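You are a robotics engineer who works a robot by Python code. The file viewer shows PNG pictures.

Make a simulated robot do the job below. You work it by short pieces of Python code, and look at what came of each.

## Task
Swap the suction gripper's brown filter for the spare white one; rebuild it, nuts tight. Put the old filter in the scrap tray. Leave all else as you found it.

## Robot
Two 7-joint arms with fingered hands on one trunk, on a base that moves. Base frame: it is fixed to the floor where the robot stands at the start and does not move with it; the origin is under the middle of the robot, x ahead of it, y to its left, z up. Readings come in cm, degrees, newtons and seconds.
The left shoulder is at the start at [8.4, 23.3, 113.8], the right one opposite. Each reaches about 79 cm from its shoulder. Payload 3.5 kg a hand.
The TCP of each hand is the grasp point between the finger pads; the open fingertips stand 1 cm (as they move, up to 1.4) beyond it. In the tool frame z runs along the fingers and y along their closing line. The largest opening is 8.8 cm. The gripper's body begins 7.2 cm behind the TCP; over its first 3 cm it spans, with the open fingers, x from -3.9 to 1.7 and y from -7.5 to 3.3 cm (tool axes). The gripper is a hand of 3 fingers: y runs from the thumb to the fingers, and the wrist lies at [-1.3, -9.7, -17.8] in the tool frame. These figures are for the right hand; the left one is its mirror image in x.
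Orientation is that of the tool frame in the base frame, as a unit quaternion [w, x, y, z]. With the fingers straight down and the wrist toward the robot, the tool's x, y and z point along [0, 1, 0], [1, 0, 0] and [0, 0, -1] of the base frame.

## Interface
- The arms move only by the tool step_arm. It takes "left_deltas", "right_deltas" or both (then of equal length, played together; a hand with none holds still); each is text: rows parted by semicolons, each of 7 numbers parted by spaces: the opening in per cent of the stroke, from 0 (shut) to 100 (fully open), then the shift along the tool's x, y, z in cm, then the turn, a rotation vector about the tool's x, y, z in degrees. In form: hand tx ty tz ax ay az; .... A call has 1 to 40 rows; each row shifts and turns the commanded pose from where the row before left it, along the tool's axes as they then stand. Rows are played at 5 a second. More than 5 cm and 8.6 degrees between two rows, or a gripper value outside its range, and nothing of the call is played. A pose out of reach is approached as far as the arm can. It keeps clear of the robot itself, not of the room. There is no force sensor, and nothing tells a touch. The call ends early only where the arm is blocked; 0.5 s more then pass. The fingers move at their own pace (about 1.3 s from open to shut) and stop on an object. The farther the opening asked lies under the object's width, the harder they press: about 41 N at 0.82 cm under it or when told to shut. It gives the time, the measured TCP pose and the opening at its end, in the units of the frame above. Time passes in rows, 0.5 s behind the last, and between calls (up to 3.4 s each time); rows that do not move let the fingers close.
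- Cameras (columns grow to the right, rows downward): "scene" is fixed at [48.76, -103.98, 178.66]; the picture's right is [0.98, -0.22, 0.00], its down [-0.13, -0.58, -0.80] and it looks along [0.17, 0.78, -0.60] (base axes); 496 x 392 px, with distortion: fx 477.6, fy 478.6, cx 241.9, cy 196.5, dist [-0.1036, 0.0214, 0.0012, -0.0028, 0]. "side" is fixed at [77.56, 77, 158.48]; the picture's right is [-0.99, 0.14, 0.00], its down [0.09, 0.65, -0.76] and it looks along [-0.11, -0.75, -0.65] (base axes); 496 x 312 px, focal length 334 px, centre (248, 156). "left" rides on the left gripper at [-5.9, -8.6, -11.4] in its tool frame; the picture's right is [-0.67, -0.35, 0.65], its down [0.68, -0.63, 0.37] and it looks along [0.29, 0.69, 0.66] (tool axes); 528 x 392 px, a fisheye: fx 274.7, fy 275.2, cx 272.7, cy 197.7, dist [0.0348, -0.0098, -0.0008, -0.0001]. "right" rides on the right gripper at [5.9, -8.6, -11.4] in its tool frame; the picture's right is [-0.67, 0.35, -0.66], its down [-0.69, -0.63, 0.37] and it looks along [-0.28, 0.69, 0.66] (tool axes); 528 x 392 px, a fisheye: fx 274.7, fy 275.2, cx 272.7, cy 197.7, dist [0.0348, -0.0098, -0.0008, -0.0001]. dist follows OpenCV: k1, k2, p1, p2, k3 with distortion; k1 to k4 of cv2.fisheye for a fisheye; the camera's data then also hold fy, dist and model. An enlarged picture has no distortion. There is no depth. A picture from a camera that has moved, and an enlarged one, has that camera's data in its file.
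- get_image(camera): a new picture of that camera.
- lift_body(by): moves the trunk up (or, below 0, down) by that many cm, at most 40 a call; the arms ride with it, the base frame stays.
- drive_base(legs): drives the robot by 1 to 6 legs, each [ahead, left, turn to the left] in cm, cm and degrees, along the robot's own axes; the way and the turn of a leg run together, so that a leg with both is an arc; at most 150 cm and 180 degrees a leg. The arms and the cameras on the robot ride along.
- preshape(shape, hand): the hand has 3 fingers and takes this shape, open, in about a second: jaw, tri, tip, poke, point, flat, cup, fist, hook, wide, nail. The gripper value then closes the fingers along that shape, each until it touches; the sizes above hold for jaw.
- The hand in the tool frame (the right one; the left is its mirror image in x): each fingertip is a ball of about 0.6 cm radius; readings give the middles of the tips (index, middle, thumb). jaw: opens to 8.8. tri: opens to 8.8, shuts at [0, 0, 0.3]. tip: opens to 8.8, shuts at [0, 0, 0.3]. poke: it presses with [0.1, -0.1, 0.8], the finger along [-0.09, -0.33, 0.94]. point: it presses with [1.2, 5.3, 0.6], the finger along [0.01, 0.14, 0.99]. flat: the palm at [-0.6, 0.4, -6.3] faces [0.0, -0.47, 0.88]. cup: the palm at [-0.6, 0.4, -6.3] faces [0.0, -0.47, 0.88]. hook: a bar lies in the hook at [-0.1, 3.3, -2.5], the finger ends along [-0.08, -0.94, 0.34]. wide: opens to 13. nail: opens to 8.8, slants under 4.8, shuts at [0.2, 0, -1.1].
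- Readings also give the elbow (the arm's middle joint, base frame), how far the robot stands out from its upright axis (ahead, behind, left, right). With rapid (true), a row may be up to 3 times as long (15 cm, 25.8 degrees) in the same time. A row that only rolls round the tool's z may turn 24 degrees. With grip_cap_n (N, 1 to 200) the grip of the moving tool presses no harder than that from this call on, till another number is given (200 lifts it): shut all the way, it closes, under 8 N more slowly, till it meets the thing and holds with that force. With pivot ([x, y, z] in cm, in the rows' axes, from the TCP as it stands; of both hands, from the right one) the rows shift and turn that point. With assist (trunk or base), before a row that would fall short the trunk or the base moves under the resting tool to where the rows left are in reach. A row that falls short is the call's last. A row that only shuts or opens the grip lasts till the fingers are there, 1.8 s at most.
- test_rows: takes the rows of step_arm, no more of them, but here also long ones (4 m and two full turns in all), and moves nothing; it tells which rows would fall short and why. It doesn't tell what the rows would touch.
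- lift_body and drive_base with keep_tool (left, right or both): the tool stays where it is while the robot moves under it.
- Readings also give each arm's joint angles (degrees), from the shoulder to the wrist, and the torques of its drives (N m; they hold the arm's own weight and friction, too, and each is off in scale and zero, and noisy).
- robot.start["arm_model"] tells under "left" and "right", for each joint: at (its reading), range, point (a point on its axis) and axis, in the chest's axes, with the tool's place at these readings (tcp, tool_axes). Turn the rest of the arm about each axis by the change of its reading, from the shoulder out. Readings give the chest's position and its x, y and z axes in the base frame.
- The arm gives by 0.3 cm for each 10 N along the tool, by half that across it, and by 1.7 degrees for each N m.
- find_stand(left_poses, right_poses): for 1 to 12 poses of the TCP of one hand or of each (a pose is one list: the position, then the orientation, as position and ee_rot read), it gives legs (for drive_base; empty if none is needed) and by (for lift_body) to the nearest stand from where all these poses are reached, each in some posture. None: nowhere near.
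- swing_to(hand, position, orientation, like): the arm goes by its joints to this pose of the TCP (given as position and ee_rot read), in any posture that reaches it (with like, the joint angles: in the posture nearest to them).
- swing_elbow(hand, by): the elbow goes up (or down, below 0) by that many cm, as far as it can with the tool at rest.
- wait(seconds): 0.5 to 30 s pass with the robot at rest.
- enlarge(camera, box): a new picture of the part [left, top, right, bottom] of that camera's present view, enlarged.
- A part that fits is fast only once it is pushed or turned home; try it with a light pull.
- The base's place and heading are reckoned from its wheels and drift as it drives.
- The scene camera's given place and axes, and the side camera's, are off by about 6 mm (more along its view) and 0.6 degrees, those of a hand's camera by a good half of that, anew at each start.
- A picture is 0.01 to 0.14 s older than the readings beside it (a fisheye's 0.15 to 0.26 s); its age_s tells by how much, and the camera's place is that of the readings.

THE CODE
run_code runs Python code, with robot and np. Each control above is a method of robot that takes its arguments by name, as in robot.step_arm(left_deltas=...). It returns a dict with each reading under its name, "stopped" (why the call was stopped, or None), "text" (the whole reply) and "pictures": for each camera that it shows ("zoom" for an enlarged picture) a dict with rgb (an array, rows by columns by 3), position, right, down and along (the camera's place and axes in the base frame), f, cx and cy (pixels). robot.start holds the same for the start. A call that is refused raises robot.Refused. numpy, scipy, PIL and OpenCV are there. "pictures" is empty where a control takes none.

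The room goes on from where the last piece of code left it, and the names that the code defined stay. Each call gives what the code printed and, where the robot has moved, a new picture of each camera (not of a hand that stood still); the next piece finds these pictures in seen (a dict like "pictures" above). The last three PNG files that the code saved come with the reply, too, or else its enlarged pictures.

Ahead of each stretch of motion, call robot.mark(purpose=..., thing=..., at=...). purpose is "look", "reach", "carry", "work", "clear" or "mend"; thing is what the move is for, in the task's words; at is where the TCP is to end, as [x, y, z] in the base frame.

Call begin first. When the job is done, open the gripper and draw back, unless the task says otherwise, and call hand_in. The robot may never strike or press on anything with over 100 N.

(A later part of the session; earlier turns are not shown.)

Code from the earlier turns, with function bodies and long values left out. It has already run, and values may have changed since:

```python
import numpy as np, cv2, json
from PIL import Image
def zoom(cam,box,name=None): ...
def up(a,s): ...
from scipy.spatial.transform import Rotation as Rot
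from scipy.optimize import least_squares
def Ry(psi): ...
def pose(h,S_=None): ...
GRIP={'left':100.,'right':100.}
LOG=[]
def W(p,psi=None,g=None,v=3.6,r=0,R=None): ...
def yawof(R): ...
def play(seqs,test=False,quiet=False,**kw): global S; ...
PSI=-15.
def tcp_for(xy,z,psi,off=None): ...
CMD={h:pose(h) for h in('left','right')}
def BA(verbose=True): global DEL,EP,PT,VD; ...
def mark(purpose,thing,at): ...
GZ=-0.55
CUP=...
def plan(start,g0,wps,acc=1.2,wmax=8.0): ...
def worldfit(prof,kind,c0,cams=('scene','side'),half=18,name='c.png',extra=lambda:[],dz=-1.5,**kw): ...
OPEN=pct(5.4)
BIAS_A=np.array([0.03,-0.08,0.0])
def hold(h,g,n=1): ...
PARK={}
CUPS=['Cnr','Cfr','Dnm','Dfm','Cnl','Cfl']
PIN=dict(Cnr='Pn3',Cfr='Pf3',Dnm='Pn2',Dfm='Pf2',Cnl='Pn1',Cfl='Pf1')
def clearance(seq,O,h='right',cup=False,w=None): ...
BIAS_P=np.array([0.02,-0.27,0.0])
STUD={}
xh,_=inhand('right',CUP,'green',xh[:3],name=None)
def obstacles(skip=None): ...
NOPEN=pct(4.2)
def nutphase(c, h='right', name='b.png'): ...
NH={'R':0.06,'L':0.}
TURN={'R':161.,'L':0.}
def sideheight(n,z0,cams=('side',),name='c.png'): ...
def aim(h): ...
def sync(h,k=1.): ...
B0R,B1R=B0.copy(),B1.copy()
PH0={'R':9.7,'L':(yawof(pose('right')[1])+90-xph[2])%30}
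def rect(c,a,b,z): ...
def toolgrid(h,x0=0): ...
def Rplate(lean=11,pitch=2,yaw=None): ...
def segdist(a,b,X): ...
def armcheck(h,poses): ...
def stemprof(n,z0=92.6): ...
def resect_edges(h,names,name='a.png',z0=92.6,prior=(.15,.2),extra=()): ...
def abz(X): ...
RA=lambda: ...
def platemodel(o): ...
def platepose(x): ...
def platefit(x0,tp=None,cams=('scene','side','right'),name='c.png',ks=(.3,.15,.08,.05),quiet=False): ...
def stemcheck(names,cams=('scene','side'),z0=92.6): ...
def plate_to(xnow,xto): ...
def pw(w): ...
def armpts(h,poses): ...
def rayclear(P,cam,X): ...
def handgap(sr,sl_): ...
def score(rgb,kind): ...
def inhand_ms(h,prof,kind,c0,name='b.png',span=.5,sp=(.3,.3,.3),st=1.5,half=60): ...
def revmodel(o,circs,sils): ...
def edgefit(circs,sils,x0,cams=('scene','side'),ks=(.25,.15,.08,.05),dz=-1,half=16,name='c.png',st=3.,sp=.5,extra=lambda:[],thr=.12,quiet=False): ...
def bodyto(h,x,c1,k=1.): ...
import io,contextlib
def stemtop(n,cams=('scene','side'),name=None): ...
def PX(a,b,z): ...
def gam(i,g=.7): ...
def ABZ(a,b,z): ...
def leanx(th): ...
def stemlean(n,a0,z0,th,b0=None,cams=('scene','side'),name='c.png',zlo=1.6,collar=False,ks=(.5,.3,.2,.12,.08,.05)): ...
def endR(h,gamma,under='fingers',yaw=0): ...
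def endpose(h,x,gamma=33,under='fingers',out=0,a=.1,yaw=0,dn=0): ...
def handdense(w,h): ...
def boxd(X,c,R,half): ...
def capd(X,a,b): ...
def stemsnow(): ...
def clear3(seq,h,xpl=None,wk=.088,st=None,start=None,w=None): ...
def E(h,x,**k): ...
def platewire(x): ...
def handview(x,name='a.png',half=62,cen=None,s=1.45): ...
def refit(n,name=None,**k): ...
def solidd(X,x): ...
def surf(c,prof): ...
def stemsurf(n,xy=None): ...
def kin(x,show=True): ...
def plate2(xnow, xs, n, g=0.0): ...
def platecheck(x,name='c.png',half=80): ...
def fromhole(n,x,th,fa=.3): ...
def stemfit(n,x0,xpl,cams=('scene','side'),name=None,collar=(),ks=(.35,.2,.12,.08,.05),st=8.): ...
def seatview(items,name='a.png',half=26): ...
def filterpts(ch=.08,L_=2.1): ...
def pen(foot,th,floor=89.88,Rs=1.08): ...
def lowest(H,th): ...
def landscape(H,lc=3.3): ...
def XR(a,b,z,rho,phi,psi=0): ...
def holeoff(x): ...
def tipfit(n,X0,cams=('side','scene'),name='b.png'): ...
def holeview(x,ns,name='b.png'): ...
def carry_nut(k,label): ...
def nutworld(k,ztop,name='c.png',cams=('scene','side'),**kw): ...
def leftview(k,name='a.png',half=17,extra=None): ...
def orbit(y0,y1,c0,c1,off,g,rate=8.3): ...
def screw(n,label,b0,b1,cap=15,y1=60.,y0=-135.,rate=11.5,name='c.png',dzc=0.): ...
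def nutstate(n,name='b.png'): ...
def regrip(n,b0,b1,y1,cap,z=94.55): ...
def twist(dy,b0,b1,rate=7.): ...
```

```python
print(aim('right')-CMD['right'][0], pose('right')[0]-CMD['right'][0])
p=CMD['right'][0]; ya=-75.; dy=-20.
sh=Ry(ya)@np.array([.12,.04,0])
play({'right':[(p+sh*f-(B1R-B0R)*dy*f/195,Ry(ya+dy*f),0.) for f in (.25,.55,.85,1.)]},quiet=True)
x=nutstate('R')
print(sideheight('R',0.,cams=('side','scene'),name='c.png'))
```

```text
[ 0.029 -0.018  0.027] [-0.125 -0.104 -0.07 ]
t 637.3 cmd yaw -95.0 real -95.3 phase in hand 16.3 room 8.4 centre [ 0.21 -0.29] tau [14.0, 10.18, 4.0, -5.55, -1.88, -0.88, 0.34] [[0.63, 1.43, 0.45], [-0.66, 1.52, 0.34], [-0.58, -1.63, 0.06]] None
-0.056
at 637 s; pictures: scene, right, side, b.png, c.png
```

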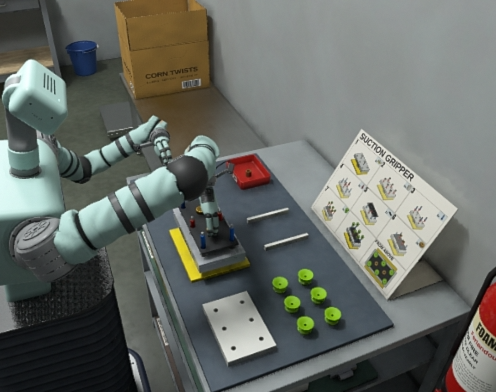

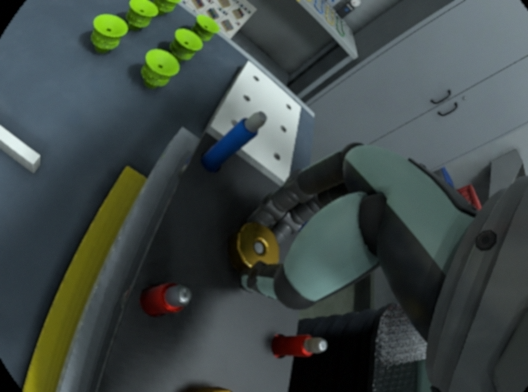

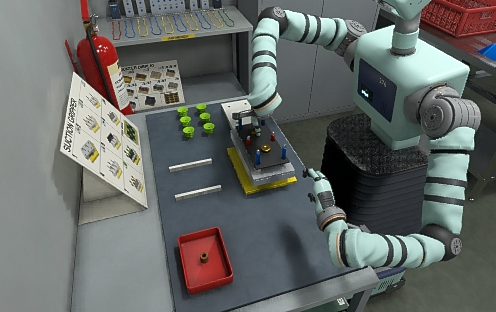

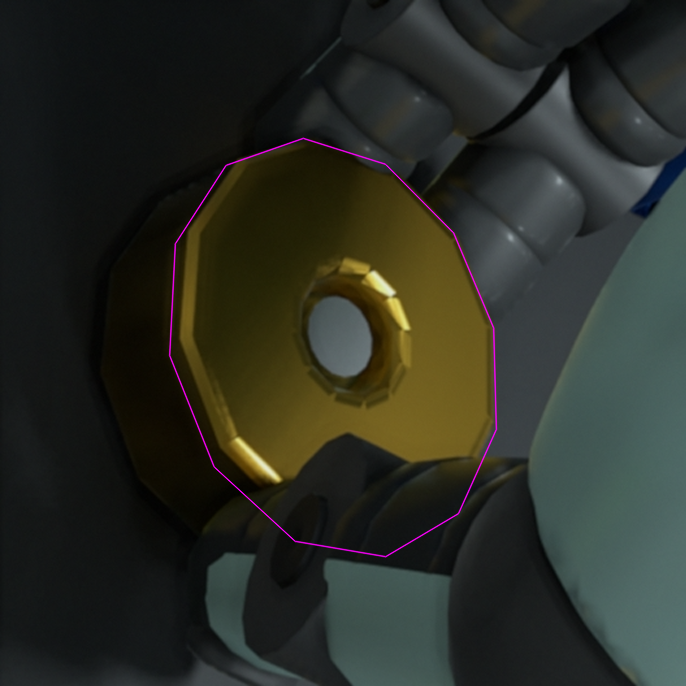

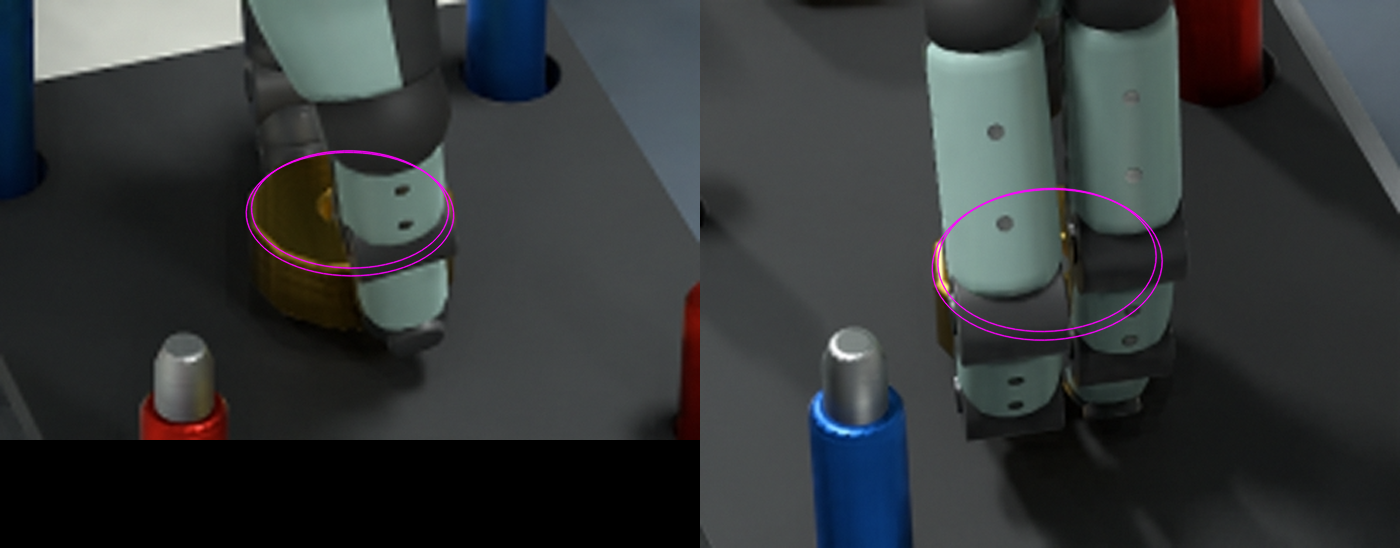

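```python
x0=nutphase(np.array([.2,-.25,-.05]),name='a.png'); print(x0)
twist(-12,B0R,B1R,rate=5.)
x=nutstate('R')
print(aim('right')-CMD['right'][0], pose('right')[0]-CMD['right'][0])
```

```text
nut in hand [ 0.135 -0.204] r 1.507 phase in hand 18.6, in the room 6.1 score 195
[  0.135  -0.204 -11.414   1.507]
t 638.5 cmd yaw -107.0 real -106.9 phase in hand 18.7 room 24.4 centre [ 0.28 -0.29] tau [14.63, 10.68, 4.58, -5.87, -1.84, -1.08, 0.42] [[0.52, 1.68, 0.42], [-1.08, 1.3, 0.15], [-0.2, -1.7, 0.23]] None
[ 0.029 -0.004  0.064] [-0.174  0.002 -0.006]
at 638 s; pictures: scene, right, side, a.png, b.png
```

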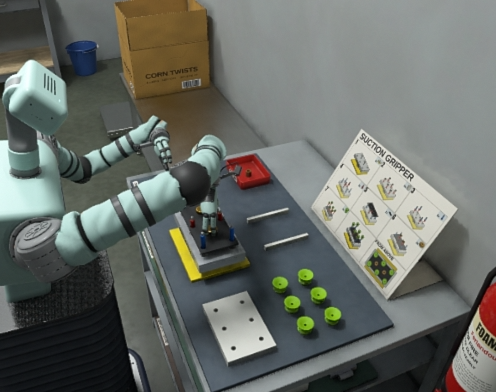

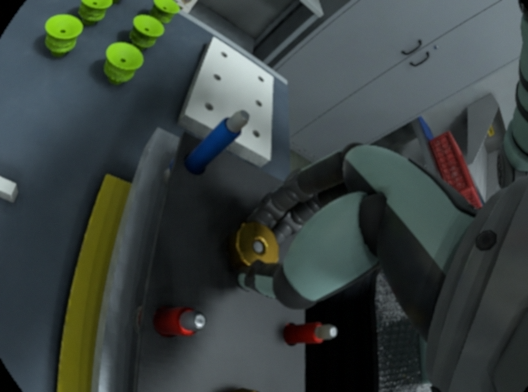

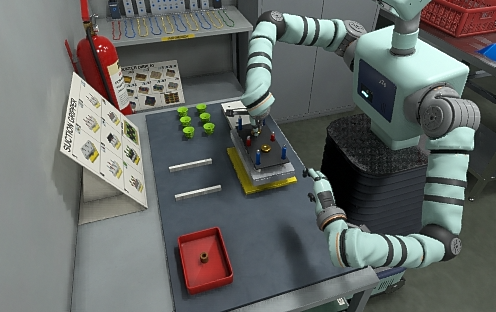

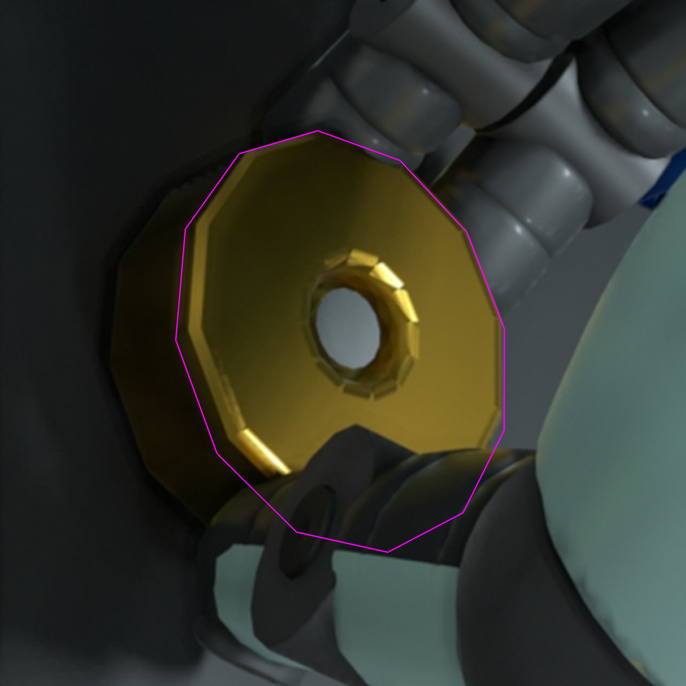

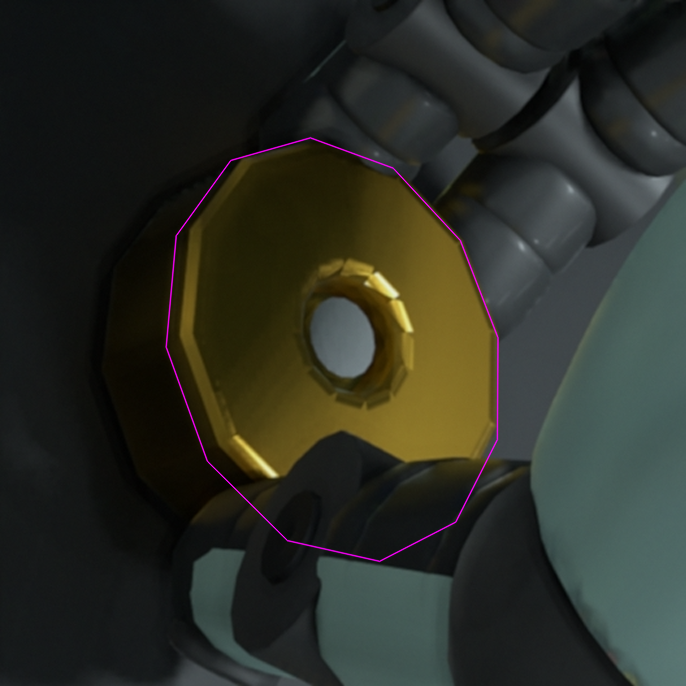

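```python
twist(-22,B0R,B1R,rate=6.)
x=nutstate('R')
print(aim('right')-CMD['right'][0], pose('right')[0]-CMD['right'][0])
print(sideheight('R',0.,cams=('side','scene'),name='c.png'))
```

```text
t 639.8 cmd yaw -129.0 real -128.5 phase in hand 22.1 room 29.4 centre [ 0.4  -0.18] tau [15.25, 11.47, 4.09, -6.66, -1.93, -0.93, 0.45] [[0.77, 1.63, 0.44], [-0.85, 1.38, 0.28], [-0.2, -1.7, 0.23]] None
[ 0.027 -0.025  0.088] [-0.29   0.051  0.102]
-0.028
at 640 s; pictures: scene, right, side, b.png, c.png
```

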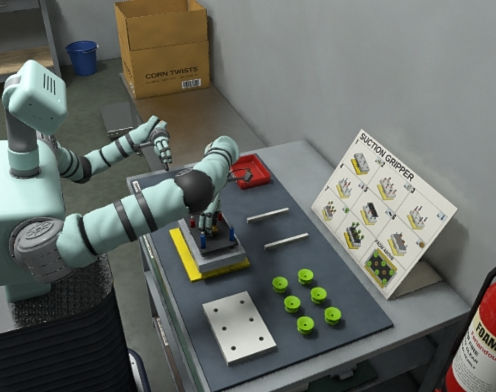

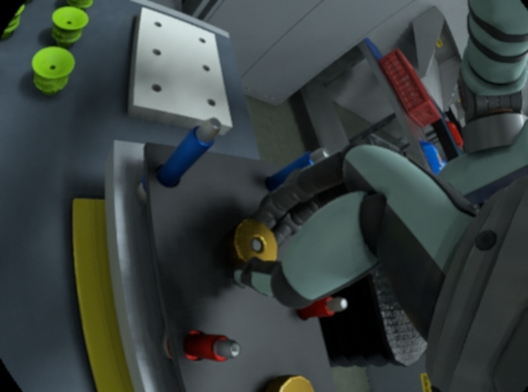

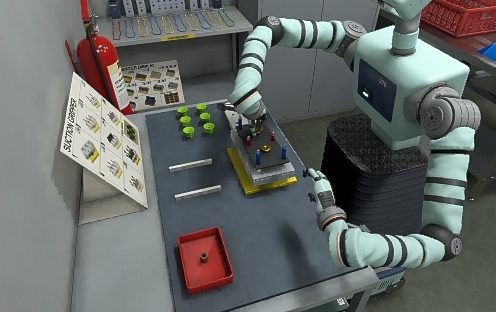

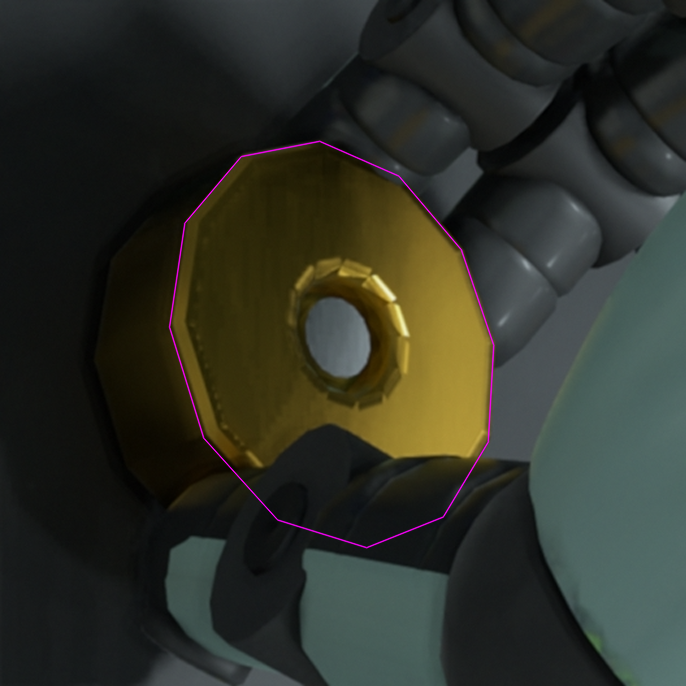

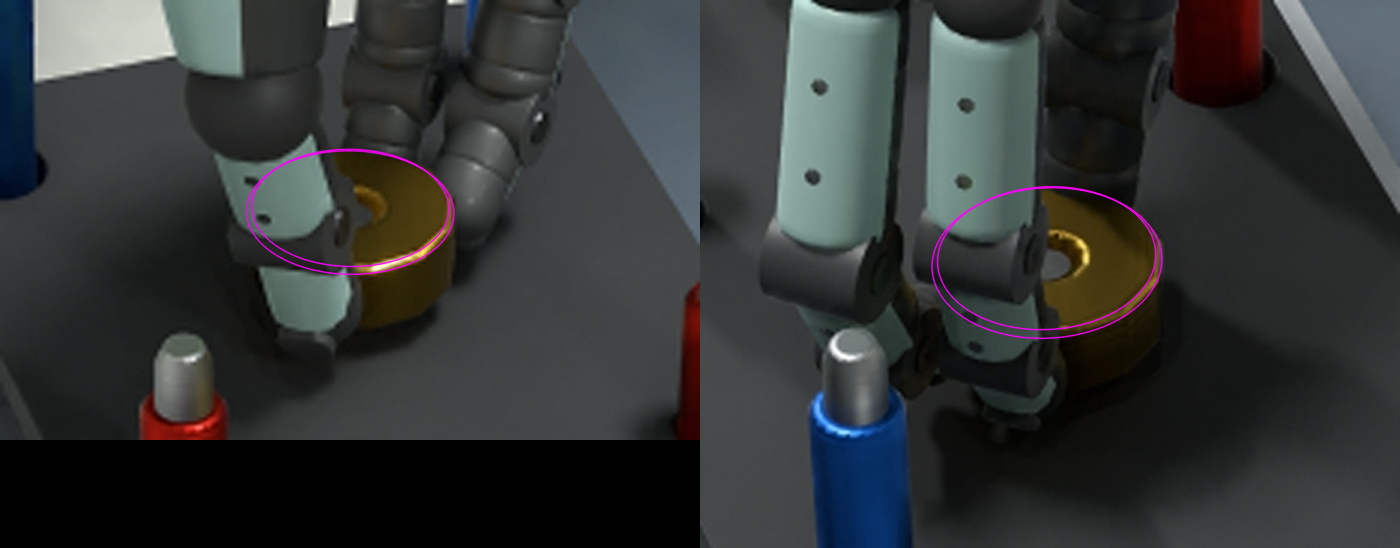

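```python
regrip('R',B0R,B1R,-30.,41,z=94.58)
x=nutstate('R',name='a.png')
print(aim('right')-CMD['right'][0], pose('right')[0]-CMD['right'][0])
twist(-24,B0R,B1R,rate=6.)
x=nutstate('R')
print(aim('right')-CMD['right'][0], pose('right')[0]-CMD['right'][0])
```

```text
t 644.9 cmd yaw -30.0 real -30.4 phase in hand 28.1 room 1.5 centre [-0.09 -0.18] tau [10.86, 6.36, 3.07, -0.66, 0.81, 1.56, 0.0] [[0.82, 1.36, 0.28], [-1.05, 1.66, 0.33], [0.01, -1.72, 0.18]] None
[ 0.072  0.006 -0.083] [ 0.087  0.189 -0.07 ]
t 646.3 cmd yaw -54.0 real -53.4 phase in hand 6.3 room 0.3 centre [-0.48 -0.12] tau [9.68, 8.87, 1.81, 2.44, 3.37, 4.45, 0.0] [[0.8, 1.13, 0.24], [-1.19, 1.78, 0.29], [-0.69, -1.6, 0.1]] None
[ 0.061 -0.011 -0.062] [ 0.33   0.418 -0.182]
at 646 s; pictures: scene, right, side, a.png, b.png
```

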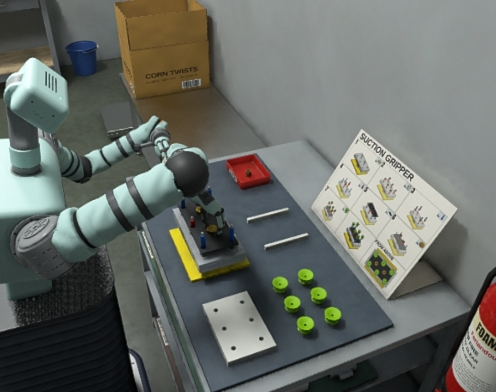

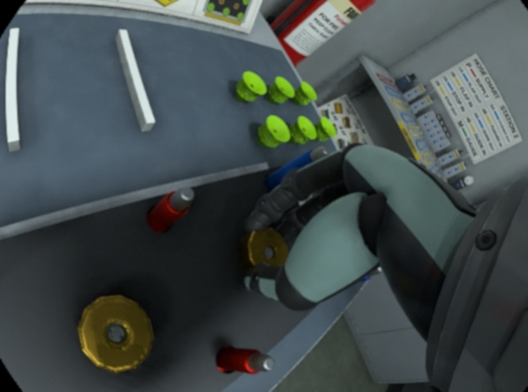

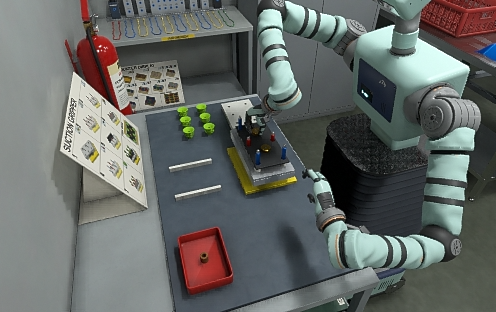

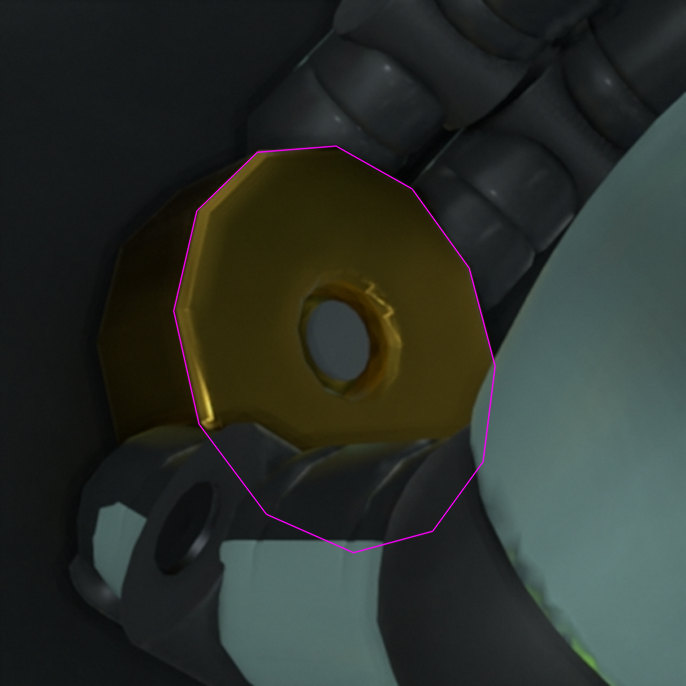

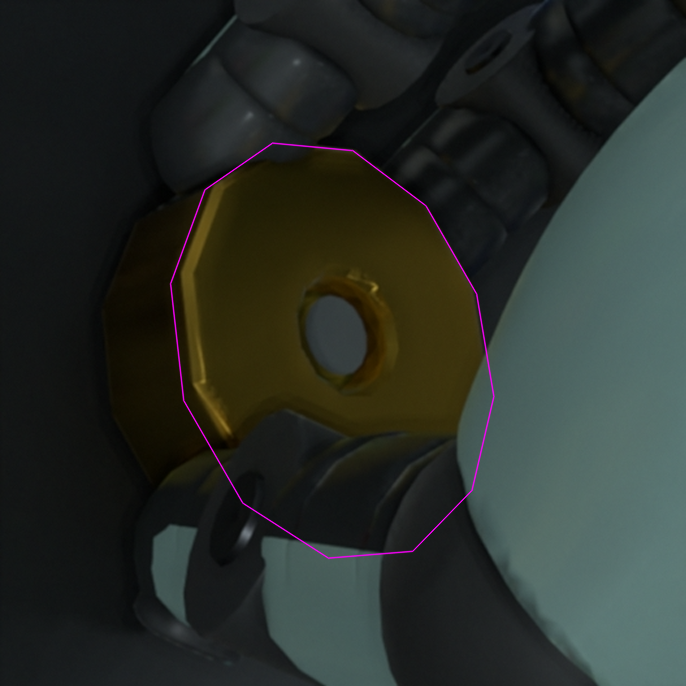

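```python
print(PH0)
am=robot.start['arm_model']['right']; print(am.keys() if isinstance(am,dict) else type(am)); print(str(am)[:900])
print([k for k in LOG[-1].keys()])
for r in LOG:
    if 505<r['time_s']<548 or r['time_s']>626:
        print(r['time_s'],np.round(r['right_position'],2) if 'right_position' in r else '',r['right_joint torques'],r['right_fingertips'])
```

```text
{'R': 9.7, 'L': np.float64(9.05837837673159)}
dict_keys(['at', 'range', 'point', 'axis', 'slides', 'tcp', 'tool_axes'])
{'at': [107.03, 85.42, -53.39, 128.36, -125.17, 113.46, -147.67], 'range': [[-66.0, 170.0], [-23.0, 147.0], [-147.0, 147.0], [2.0, 144.0], [-164.0, 164.0], [-164.0, 164.0], [-172.0, 172.0]], 'point': [[3.62, -17.27, 0.08], [5.52, -23.25, 2.55], [8.71, -30.97, 5.98], [17.71, -47.5, 15.9], [21.31, -39.94, 20.59], [25.21, -21.74, 26.17], [29.24, -21.74, 22.43]], 'axis': [[-0.001, -0.9553, 0.2958], [0.2958, -0.2828, -0.9124], [0.3533, -0.855, 0.3796], [-0.7668, -0.0322, 0.6411], [0.201, 0.9365, 0.2874], [0.0514, 0.7317, -0.6797], [0.7327, -0.0001, -0.6805]], 'slides': [False, False, False, False, False, False, False], 'tcp': [37.87, -20.47, 10.37], 'tool_axes': [[0.0001, 1.0, 0.0], [0.9845, -0.0001, 0.1757], [0.1757, 0.0, -0.9845]]}
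['stopped', 'text', 'time_s', 'left_position', 'left_ee_rot', 'left_width', 'left_shape', 'left_fingertips', 'left_joint angles', 'left_joint torques', 'left_elbow', 'right_position', 'right_ee_rot', 'right_width', 'right_shape', 'right_fingertips', 'right_joint angles', 'right_joint torques', 'right_elbow', "right joints allow a turn about the tool's z of", 'trunk travel left (down, up)', 'robot x, y, heading', 'stands out', 'chest position', 'chest axes']
508.5 [61.29  0.56 94.86] [10.67, 5.86, 3.97, 0.08, 0.25, 0.31, 0.1] [[0.54, 1.45, 0.43], [-0.84, 1.48, 0.31], [-0.02, -1.93, 0.22]]
512.7 [61.21  0.34 94.65] [13.48, 7.75, 3.52, -3.64, -0.41, -0.5, 0.15] [[0.47, 1.57, 0.36], [-0.86, 1.56, 0.4], [-0.11, -1.89, 0.26]]
518.7 [61.2   0.42 94.59] [11.41, 5.72, 4.71, -1.06, -0.23, -0.23, 0.17] [[0.49, 1.83, 0.26], [-0.91, 1.79, 0.3], [0.05, -1.85, 0.32]]
523.2 [61.43  0.32 94.42] [13.54, 8.07, 2.96, -2.85, -0.15, 0.16, 0.14] [[0.65, 1.74, 0.27], [-1.0, 1.72, 0.33], [-0.01, -1.7, 0.1]]
529.0 [61.24  0.38 94.62] [11.23, 6.6, 4.35, -1.63, -0.47, 0.32, 0.1] [[0.43, 1.64, 0.39], [-1.0, 1.64, 0.26], [0.17, -1.67, 0.29]]
531.8 [61.3  0.6 94.6] [12.22, 8.4, 3.29, -1.36, 0.32, 1.46, 0.08] [[0.71, 1.59, 0.26], [-1.09, 1.56, 0.29], [0.0, -1.7, 0.18]]
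533.3 [61.43  0.54 94.61] [12.55, 7.77, 4.11, -1.39, 0.96, 1.28, 0.06] [[0.61, 1.64, 0.29], [-1.13, 1.57, 0.33], [-0.06, -1.69, 0.26]]
534.9 [61.48  0.44 94.56] [12.58, 8.01, 3.98, -1.07, 1.31, 1.93, 0.14] [[0.61, 1.5, 0.27], [-1.13, 1.57, 0.33], [-0.24, -1.68, 0.19]]
536.6 [61.44  0.37 94.55] [13.45, 5.02, 4.91, -1.67, 1.82, 1.77, 0.1] [[0.61, 1.5, 0.27], [-1.16, 1.49, 0.28], [-0.24, -1.68, 0.19]]
538.0 [61.39  0.3  94.58] [14.45, 4.1, 5.64, -1.38, 2.11, 1.4, 0.1] [[0.64, 1.58, 0.25], [-1.14, 1.56, 0.3], [-0.27, -1.67, 0.09]]
542.7 [61.18  0.42 94.55] [12.68, 10.03, 3.54, -3.75, -0.59, 0.14, 0.16] [[0.47, 1.74, 0.29], [-0.9, 1.64, 0.29], [-0.07, -1.69, 0.17]]
544.3 [61.34  0.54 94.58] [12.91, 8.62, 4.0, -1.45, 1.18, 1.72, 0.26] [[0.64, 1.54, 0.35], [-1.04, 1.61, 0.28], [-0.84, -1.45, 0.11]]
545.7 [61.33  0.43 94.6 ] [12.8, 8.74, 3.38, -2.91, 0.02, 0.33, 0.11] [[0.53, 2.8, 0.33], [-0.93, 2.74, 0.27], [-0.13, -2.76, 0.17]]
627.0 [62.69 -8.28 94.63] [13.57, 7.72, 4.47, -2.98, -0.22, -0.34, 0.12] [[0.64, 1.76, 0.38], [-0.93, 1.56, 0.41], [-0.06, -1.82, 0.13]]
632.8 [62.88 -8.36 94.55] [10.37, 3.59, 4.57, -0.93, -0.17, -0.22, 0.17] [[0.48, 1.54, 0.41], [-0.84, 1.54, 0.27], [-0.06, -1.88, 0.2]]
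636.0 [62.63 -8.46 94.47] [13.46, 7.41, 4.17, -6.16, -2.06, -1.48, 0.35] [[0.5, 1.72, 0.41], [-1.07, 1.23, 0.22], [0.19, -1.73, 0.17]]
637.3 [62.67 -8.47 94.52] [14.0, 10.18, 4.0, -5.55, -1.88, -0.88, 0.34] [[0.63, 1.43, 0.45], [-0.66, 1.52, 0.34], [-0.58, -1.63, 0.06]]
638.5 [62.73 -8.36 94.53] [14.63, 10.68, 4.58, -5.87, -1.84, -1.08, 0.42] [[0.52, 1.68, 0.42], [-1.08, 1.3, 0.15], [-0.2, -1.7, 0.23]]
639.8 [62.63 -8.31 94.63] [15.25, 11.47, 4.09, -6.66, -1.93, -0.93, 0.45] [[0.77, 1.63, 0.44], [-0.85, 1.38, 0.28], [-0.2, -1.7, 0.23]]
644.9 [62.81 -8.17 94.51] [10.86, 6.36, 3.07, -0.66, 0.81, 1.56, 0.0] [[0.82, 1.36, 0.28], [-1.05, 1.66, 0.33], [0.01, -1.72, 0.18]]
646.3 [63.07 -7.94 94.39] [9.68, 8.87, 1.81, 2.44, 3.37, 4.45, 0.0] [[0.8, 1.13, 0.24], [-1.19, 1.78, 0.29], [-0.69, -1.6, 0.1]]
at 646 s; pictures: none, as the robot has not moved
```

```python
def fk(r,h='right'):
    am=robot.start['arm_model'][h]; q=np.radians(np.array(r[h+'_joint angles'])-am['at']); C=np.array(r['chest axes']).T; c=np.array(r['chest position'])
    R=np.eye(3); t=np.zeros(3); P=[];Z=[];Rs=[]
    for i in range(7):
        a=np.array(am['axis'][i]); a=a/np.linalg.norm(a); p=np.array(am['point'][i]); P.append(C@(R@p+t)+c); Z.append(C@R@a)
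        Ri=Rot.from_rotvec(a*q[i]).as_matrix(); t=t+R@(p-Ri@p); R=R@Ri; Rs.append(C@R)
    return np.array(P),np.array(Z),Rs,C@(R@np.array(am['tcp'])+t)+c
def gravreg(r):
    P,Z,Rs,x=fk(r); Y=np.zeros((7,21)); g=np.array([0,0,1.])
    for j in range(7):
        for i in range(j,7):
            for k in range(3): Y[j,3*i+k]=Z[j]@np.cross(Rs[i][:,k],g)
    return np.hstack([Y,np.eye(7)])
L=[r for r in LOG if 'right_joint torques' in r]
print(len(L), fk(L[-1])[3], L[-1]['right_position'])
Y=np.array([gravreg(r) for r in L]); T=np.array([r['right_joint torques'] for r in L])
sig=np.array([.5,.5,.3,.3,.12,.12,.04])
f=lambda th:np.r_[((Y@th-T)/sig).ravel(),th*0.01]
s=least_squares(f,np.zeros(28),loss='soft_l1'); s=least_squares(f,s.x,loss='cauchy'); TH=s.x
res=T-Y@TH; print('mad',np.median(np.abs(res),0).round(3))
def wrench(r,at=None):
    P,Z,Rs,x=fk(r); x=x if at is None else x+at-np.array(r['right_position']); J=np.hstack([np.cross(Z,(x-P)/100),Z]); e=np.array(r['right_joint torques'])-gravreg(r)@TH
    pri=np.array([30,30,30,.25,.25,1.]); Aw=np.vstack([J/sig[:,None],np.diag(1/pri)]); w=np.linalg.lstsq(Aw,np.r_[e/sig,np.zeros(6)],rcond=None)[0]; return w,np.sqrt(np.diag(np.linalg.inv(Aw.T@Aw)))
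for r in L:
    t=r['time_s']
    if 505<t<548 or t>600 or 95<t<250 and r['right_position'][2]<95.5 and r['right_position'][2]>94:
        n='L' if r['right_position'][1]>-4 else 'R'; w,sd=wrench(r,STUD[n]-[0,0,.3]); print(t,n,w.round(2),'sd',sd[[0,2,5]].round(2))
```

```text
177 [62.848 -7.929 94.758] [63.07, -7.94, 94.39]
mad [0.312 0.763 0.2   0.435 0.091 0.078 0.019]
100.9 R [ 0.31  1.49  0.8   0.06  0.   -0.04] sd [0.9  0.95 0.1 ]
105.6 R [ 2.54 -0.87  1.31  0.07 -0.   -0.04] sd [0.91 1.09 0.13]
112.8 R [ 4.16  2.23 -0.01 -0.11  0.31 -0.16] sd [0.9  0.96 0.1 ]
117.5 R [ 0.42 -0.1   3.37  0.15  0.07  0.14] sd [0.91 1.09 0.13]
125.0 R [ 2.63  1.44 -0.08 -0.03  0.21 -0.08] sd [0.9  0.96 0.1 ]
129.9 R [-0.91  1.34  0.58 -0.02 -0.03 -0.  ] sd [0.91 1.08 0.13]
137.4 R [-1.4   0.53  0.68 -0.06 -0.06  0.01] sd [0.91 0.96 0.1 ]
142.1 R [ 5.88 -0.33  2.69  0.14  0.24  0.17] sd [0.91 1.09 0.13]
149.4 R [ 0.81  0.98 -0.05 -0.01  0.2  -0.15] sd [0.9  0.96 0.1 ]
154.3 R [1.66 0.84 2.73 0.22 0.1  0.15] sd [0.91 1.08 0.13]
161.5 R [ 0.52  0.14  0.1   0.03  0.09 -0.07] sd [0.9  0.96 0.1 ]
166.2 R [0.99 4.65 0.88 0.18 0.09 0.16] sd [0.91 1.09 0.13]
173.7 R [ 3.22  1.34 -0.19 -0.09  0.25 -0.13] sd [0.9  0.97 0.1 ]
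178.4 R [-3.49  3.59  0.14  0.06 -0.07  0.04] sd [0.91 1.08 0.13]
185.6 R [ 0.    1.15  0.01  0.09  0.04 -0.07] sd [0.9  0.96 0.1 ]
190.5 R [1.05 0.78 2.79 0.13 0.13 0.16] sd [0.91 1.07 0.12]
197.4 R [-0.55 -1.    0.44  0.12 -0.04 -0.02] sd [0.95 0.95 0.11]
202.3 R [ 1.99  4.34 -2.3  -0.23  0.05 -0.04] sd [0.91 1.09 0.13]
216.5 L [-4.05  2.11  0.25  0.11  0.05 -0.16] sd [0.98 0.95 0.1 ]
218.3 L [-5.42 -2.94 -0.45  0.1   0.05 -0.05] sd [0.87 0.95 0.1 ]
222.0 L [14.61  0.07 -1.38 -0.02  0.22 -0.07] sd [0.86 1.07 0.13]
229.3 L [ 1.49  1.7  -0.07  0.03  0.02 -0.06] sd [0.98 0.96 0.1 ]
233.8 L [ 4.82  3.13 -2.55 -0.14 -0.04 -0.12] sd [0.86 1.09 0.13]
241.1 L [ 0.02 -3.75 -0.29  0.13  0.09 -0.07] sd [0.98 0.96 0.1 ]
245.5 L [-1.23  0.69  0.37  0.05  0.07  0.05] sd [0.86 1.07 0.13]
508.5 L [-2.5  -4.09 -0.42  0.07 -0.06 -0.04] sd [0.85 1.   0.13]
512.7 L [ 6.21  4.38 -2.04  0.02  0.24 -0.25] sd [0.98 0.99 0.11]
518.7 L [ 0.03 -0.14 -0.87  0.14 -0.09 -0.07] sd [0.85 1.01 0.13]
523.2 L [ 2.87 -0.23 -0.26  0.02  0.2  -0.09] sd [1.   0.99 0.1 ]
529.0 L [ 0.77 -1.19  0.34 -0.02 -0.08 -0.05] sd [0.82 0.99 0.12]
531.8 L [-2.52 -5.83  3.04 -0.11 -0.12 -0.12] sd [0.79 0.93 0.11]
533.3 L [-4.52 -2.84  2.27  0.01  0.11 -0.17] sd [0.81 0.94 0.11]
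534.9 L [-6.85 -4.59  3.05  0.07  0.06 -0.25] sd [0.86 0.97 0.1 ]
536.6 L [-6.46  2.67  1.44 -0.05  0.25 -0.4 ] sd [0.93 1.   0.1 ]
538.0 L [-5.28  7.4   0.71  0.07  0.19 -0.49] sd [0.99 0.99 0.1 ]
542.7 L [ 4.11 -0.85  1.98  0.03  0.37 -0.13] sd [0.82 0.95 0.11]
544.3 L [-5.5  -3.8   3.07  0.17  0.09 -0.36] sd [0.88 0.98 0.1 ]
545.7 L [ 1.15 -0.51  0.38  0.07  0.21 -0.11] sd [0.88 0.98 0.1 ]
602.3 R [-0.28  1.45 -2.07 -0.19 -0.11 -0.13] sd [0.92 1.15 0.13]
606.6 R [ 4.8   2.23 -1.74 -0.07  0.31 -0.15] sd [0.96 0.93 0.1 ]
612.7 R [ 0.97  1.01 -1.41  0.05 -0.07 -0.06] sd [0.93 1.14 0.13]
616.9 R [ 4.11  5.35 -2.34  0.05  0.23 -0.17] sd [0.97 0.93 0.1 ]
622.8 R [ 0.75  2.86 -2.4   0.11 -0.03 -0.  ] sd [0.93 1.15 0.13]
627.0 R [ 4.76  1.41 -1.17  0.2   0.22 -0.21] sd [0.96 0.93 0.1 ]
632.8 R [-0.15  1.99 -1.37 -0.09 -0.02 -0.05] sd [0.91 1.14 0.12]
636.0 R [13.    6.37 -1.88 -0.23  0.52 -0.24] sd [0.84 0.94 0.11]
637.3 R [11.51  0.87  2.02  0.11  0.42 -0.17] sd [0.87 0.94 0.1 ]
638.5 R [12.72  1.81  2.6   0.23  0.43 -0.35] sd [0.89 0.95 0.1 ]
639.8 R [15.26 -0.52  3.66  0.19  0.61 -0.5 ] sd [0.95 0.93 0.1 ]
644.9 R [-3.92 -5.1   2.39 -0.22  0.04 -0.25] sd [0.84 0.98 0.12]
646.3 R [-15.61 -16.38   7.1    0.09  -0.01  -0.55] sd [0.83 0.95 0.11]
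at 646 s; pictures: none, as the robot has not moved
```

```python
z=zoom('scene',[305,120,465,305]); Image.fromarray(up(z['rgb'],2)).save('a.png'); print(z['rgb'].shape)
z=zoom('side',[50,60,160,215]); Image.fromarray(up(z['rgb'],2)).save('b.png')
```

```text
(388, 496, 3)
at 646 s; pictures: a.png, b.png
```

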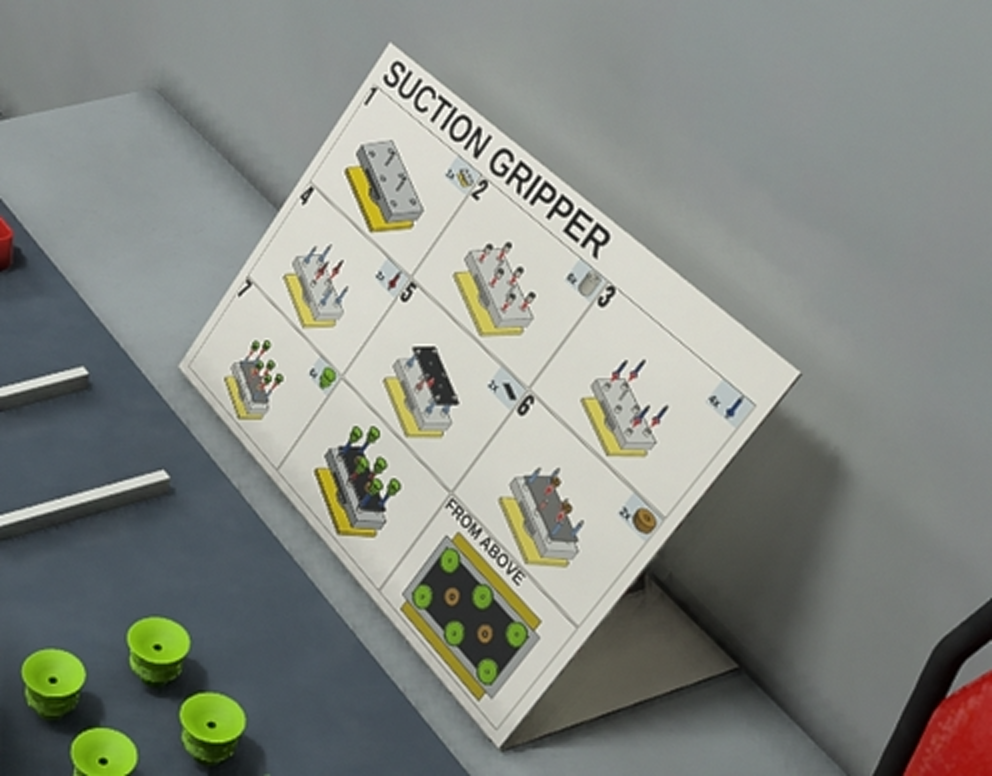

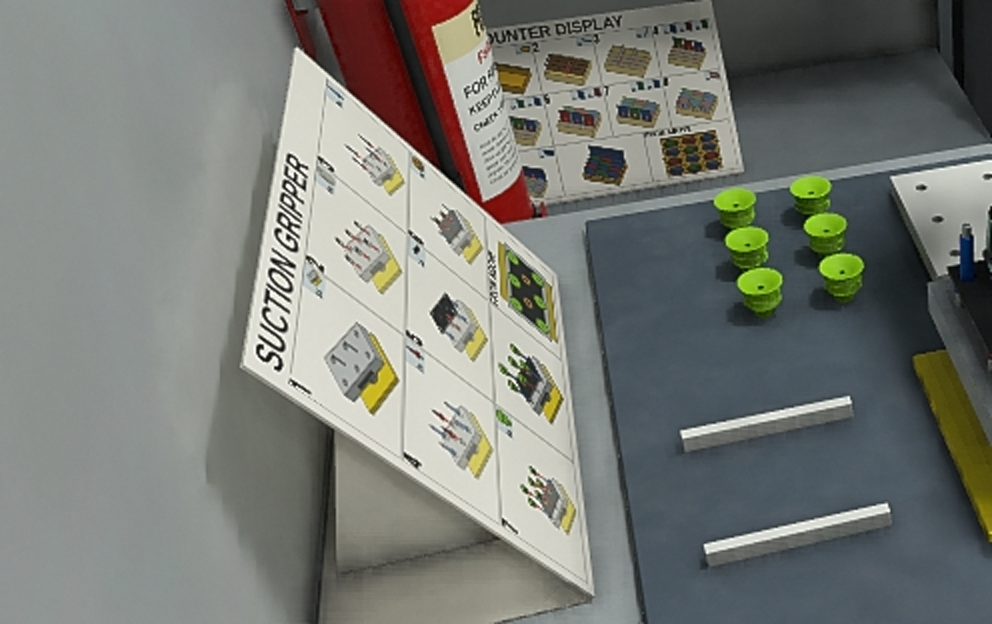

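```python
mark('clear','right nut',CMD['right'][0]+[0,0,8])
play({'right':hold('right',NOPEN)},grip_cap_n=15)
print(aim('right')-CMD['right'][0],GZ,BIAS_A,BIAS_P)
for n in CUPS:
    old=PARK[n].copy()
    with contextlib.redirect_stdout(io.StringIO()): x=worldfit(CUP,'green',PT[PIN[n]]+[0,0,2.0],name=None)
    print(n,x[:3],np.degrees(x[3:]).round(1),'moved',(x-old)[:3]); PARK[n]=x
print(sideheight('R',0.,cams=('side','scene'),name='c.png'))
z=leftview('R')
```

```text
right t 647.8 p [62.88 -8.34 94.64] yaw -54.3 err [0.14  0.018 0.068] [-0.22  0.29 -0.25] w 4.34 tips [[0.61, 2.73, 0.29], [-0.89, 2.72, 0.3], [-0.09, -2.82, 0.18]] 
   q [121.0, 33.4, -104.2, 103.2, -126.0, 114.7, -65.7] tau [12.06, 6.45, 4.02, -1.65, -0.16, 0.26, 0.15] chest z 112.38 stopped None
[ 0.011 -0.094 -0.082] -0.55 [ 0.03 -0.08  0.  ] [ 0.02 -0.27  0.  ]
Cnr [ 79.65  -38.084  86.006] [ 0.4 -0.1] moved [-0.012 -0.008  0.005]
Cfr [ 87.04  -36.907  86.   ] [ 0.1 -0. ] moved [-0.008 -0.002  0.002]
Dnm [ 78.527 -31.208  86.003] [ 0.2 -0.1] moved [-0.008 -0.001  0.001]
Dfm [ 85.942 -29.956  85.999] [ 0.2 -0.1] moved [-0.007 -0.001  0.001]
Cnl [ 77.44  -24.252  85.997] [0.2 0. ] moved [-0.007 -0.001  0.001]
Cfl [ 84.817 -23.053  85.996] [ 0.5 -0.1] moved [-0.007 -0.002  0.   ]
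-0.024
at 648 s; pictures: scene, right, side, c.png, a.png
```

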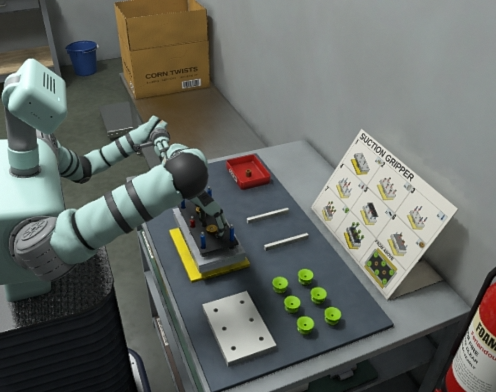

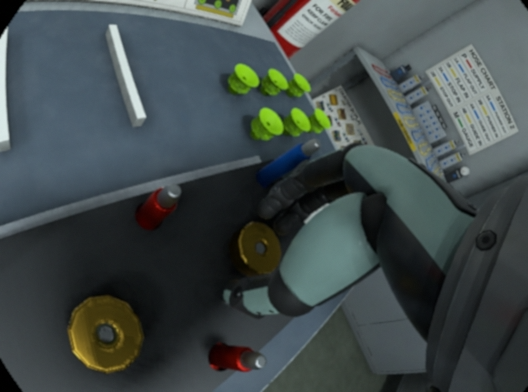

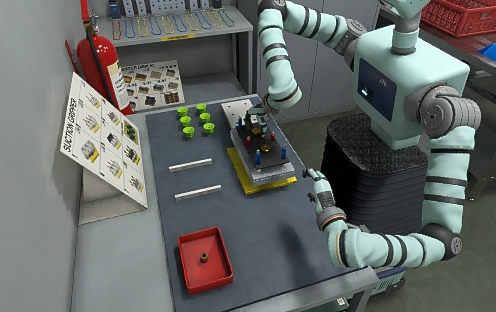

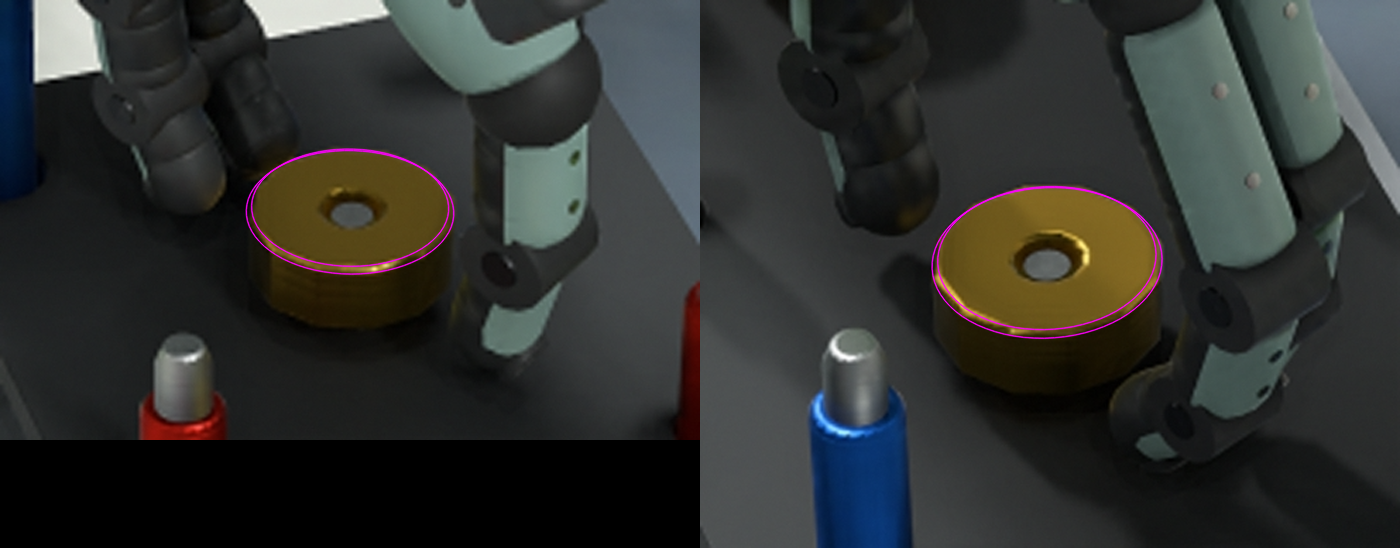

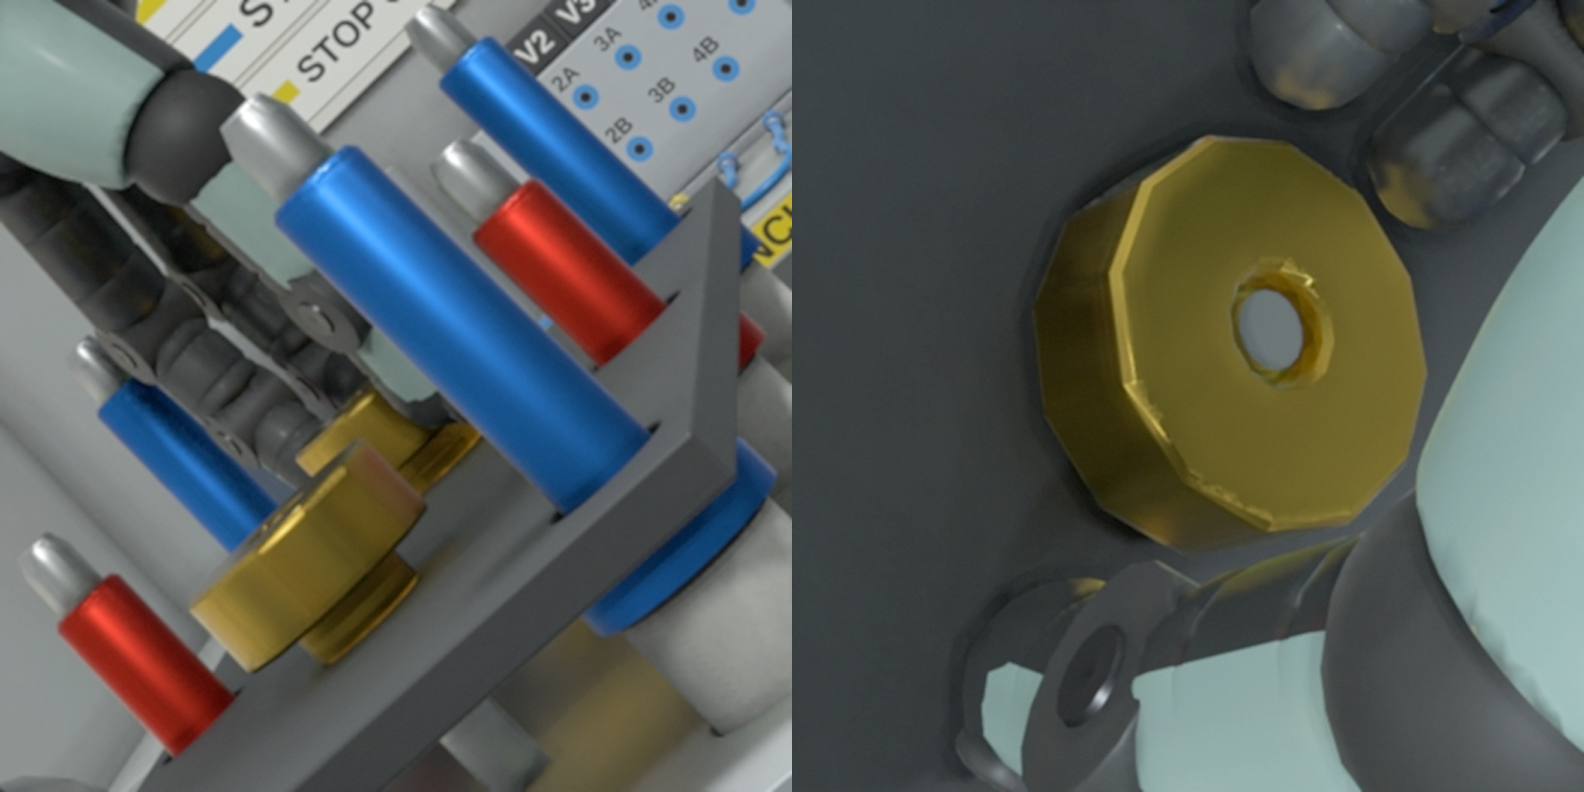

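```python
LBL={'Cfl':'far left cup','Cnl':'near left cup','Dfm':'far middle cup','Dnm':'near middle cup','Cfr':'far right cup','Cnr':'near right cup'}
def fetch_parked(n,zover=103.0,g0=None,last=None):
    global xh
    p=CMD['right'][0]; tg=tcp_for(PARK[n],PARK[n][2]+GZ,PSI)-BIAS_P; top=np.array([p[0],p[1],zover]); u=(tg-top)*[1,1,0]; D=np.linalg.norm(u); u/=D; y0=yawof(CMD['right'][1])
    O=[o for o in obstacles(n) if np.linalg.norm(o[1]-p[:2])>1]
    for lev in np.arange(5,D-5,1.):
        seq=plan(CMD['right'],GRIP['right'],[W(top,r=(1.5,2.5) if last else (2.5,2.5)),W(top+u*lev,y0+(PSI-y0)*lev/D,g=OPEN,r=(3,6)),W(tg+[0,0,5.5],PSI,r=(6,2.5)),W(tg,v=1.6)])
        c=clearance(seq,O); c2=clearance(seq[3:],[o for o in obstacles(n) if o[0]==last]) if last else (9,)
        if min(c[0],c2[0])>1.0 or (not last and clearance(seq[4:],O)[0]>1.2): break
    print('clearance',c,c2,lev,len(seq)); assert min(c[0],c2[0])>.3
    assert play({'right':seq},test=True)['text'].startswith('every')
    return seq,tg
sync('right')
seq,tg=fetch_parked('Cfl',zover=101.)
print(np.array([s[0] for s in seq]).round(1), [round(s[2]) for s in seq])
print(clearance(seq[4:],obstacles('Cfl')))
```

```text
clearance (1.03, 'Cfr barb', 5, 2) (9,) 9.0 15
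15 rows: every row is in reach
right fingertips at the last pose, as now bent (base frame): [[87.6, -23.0, 85.1], [87.2, -24.4, 85.1], [82.1, -22.1, 85.2]]
[[ 62.8  -8.4  95.6]
 [ 62.8  -8.4  97.9]
 [ 63.9  -9.1 100.8]
 [ 66.9 -11.  101. ]
 [ 69.8 -13.  100.6]
 [ 72.6 -14.8  99.3]
 [ 75.3 -16.5  97.6]
 [ 77.9 -18.1  95.8]
 [ 80.5 -19.8  94. ]
 [ 82.7 -21.3  92.2]
 [ 84.  -22.1  90.9]
 [ 84.7 -22.5  89.5]
 [ 84.9 -22.7  88. ]
 [ 84.9 -22.7  86.4]
 [ 84.9 -22.7  85.4]] [48, 48, 49, 55, 60, 61, 61, 61, 61, 61, 61, 61, 61, 61, 61]
(-0.51, 'Cfr stem', 0, 1)
at 648 s; pictures: scene, side
```

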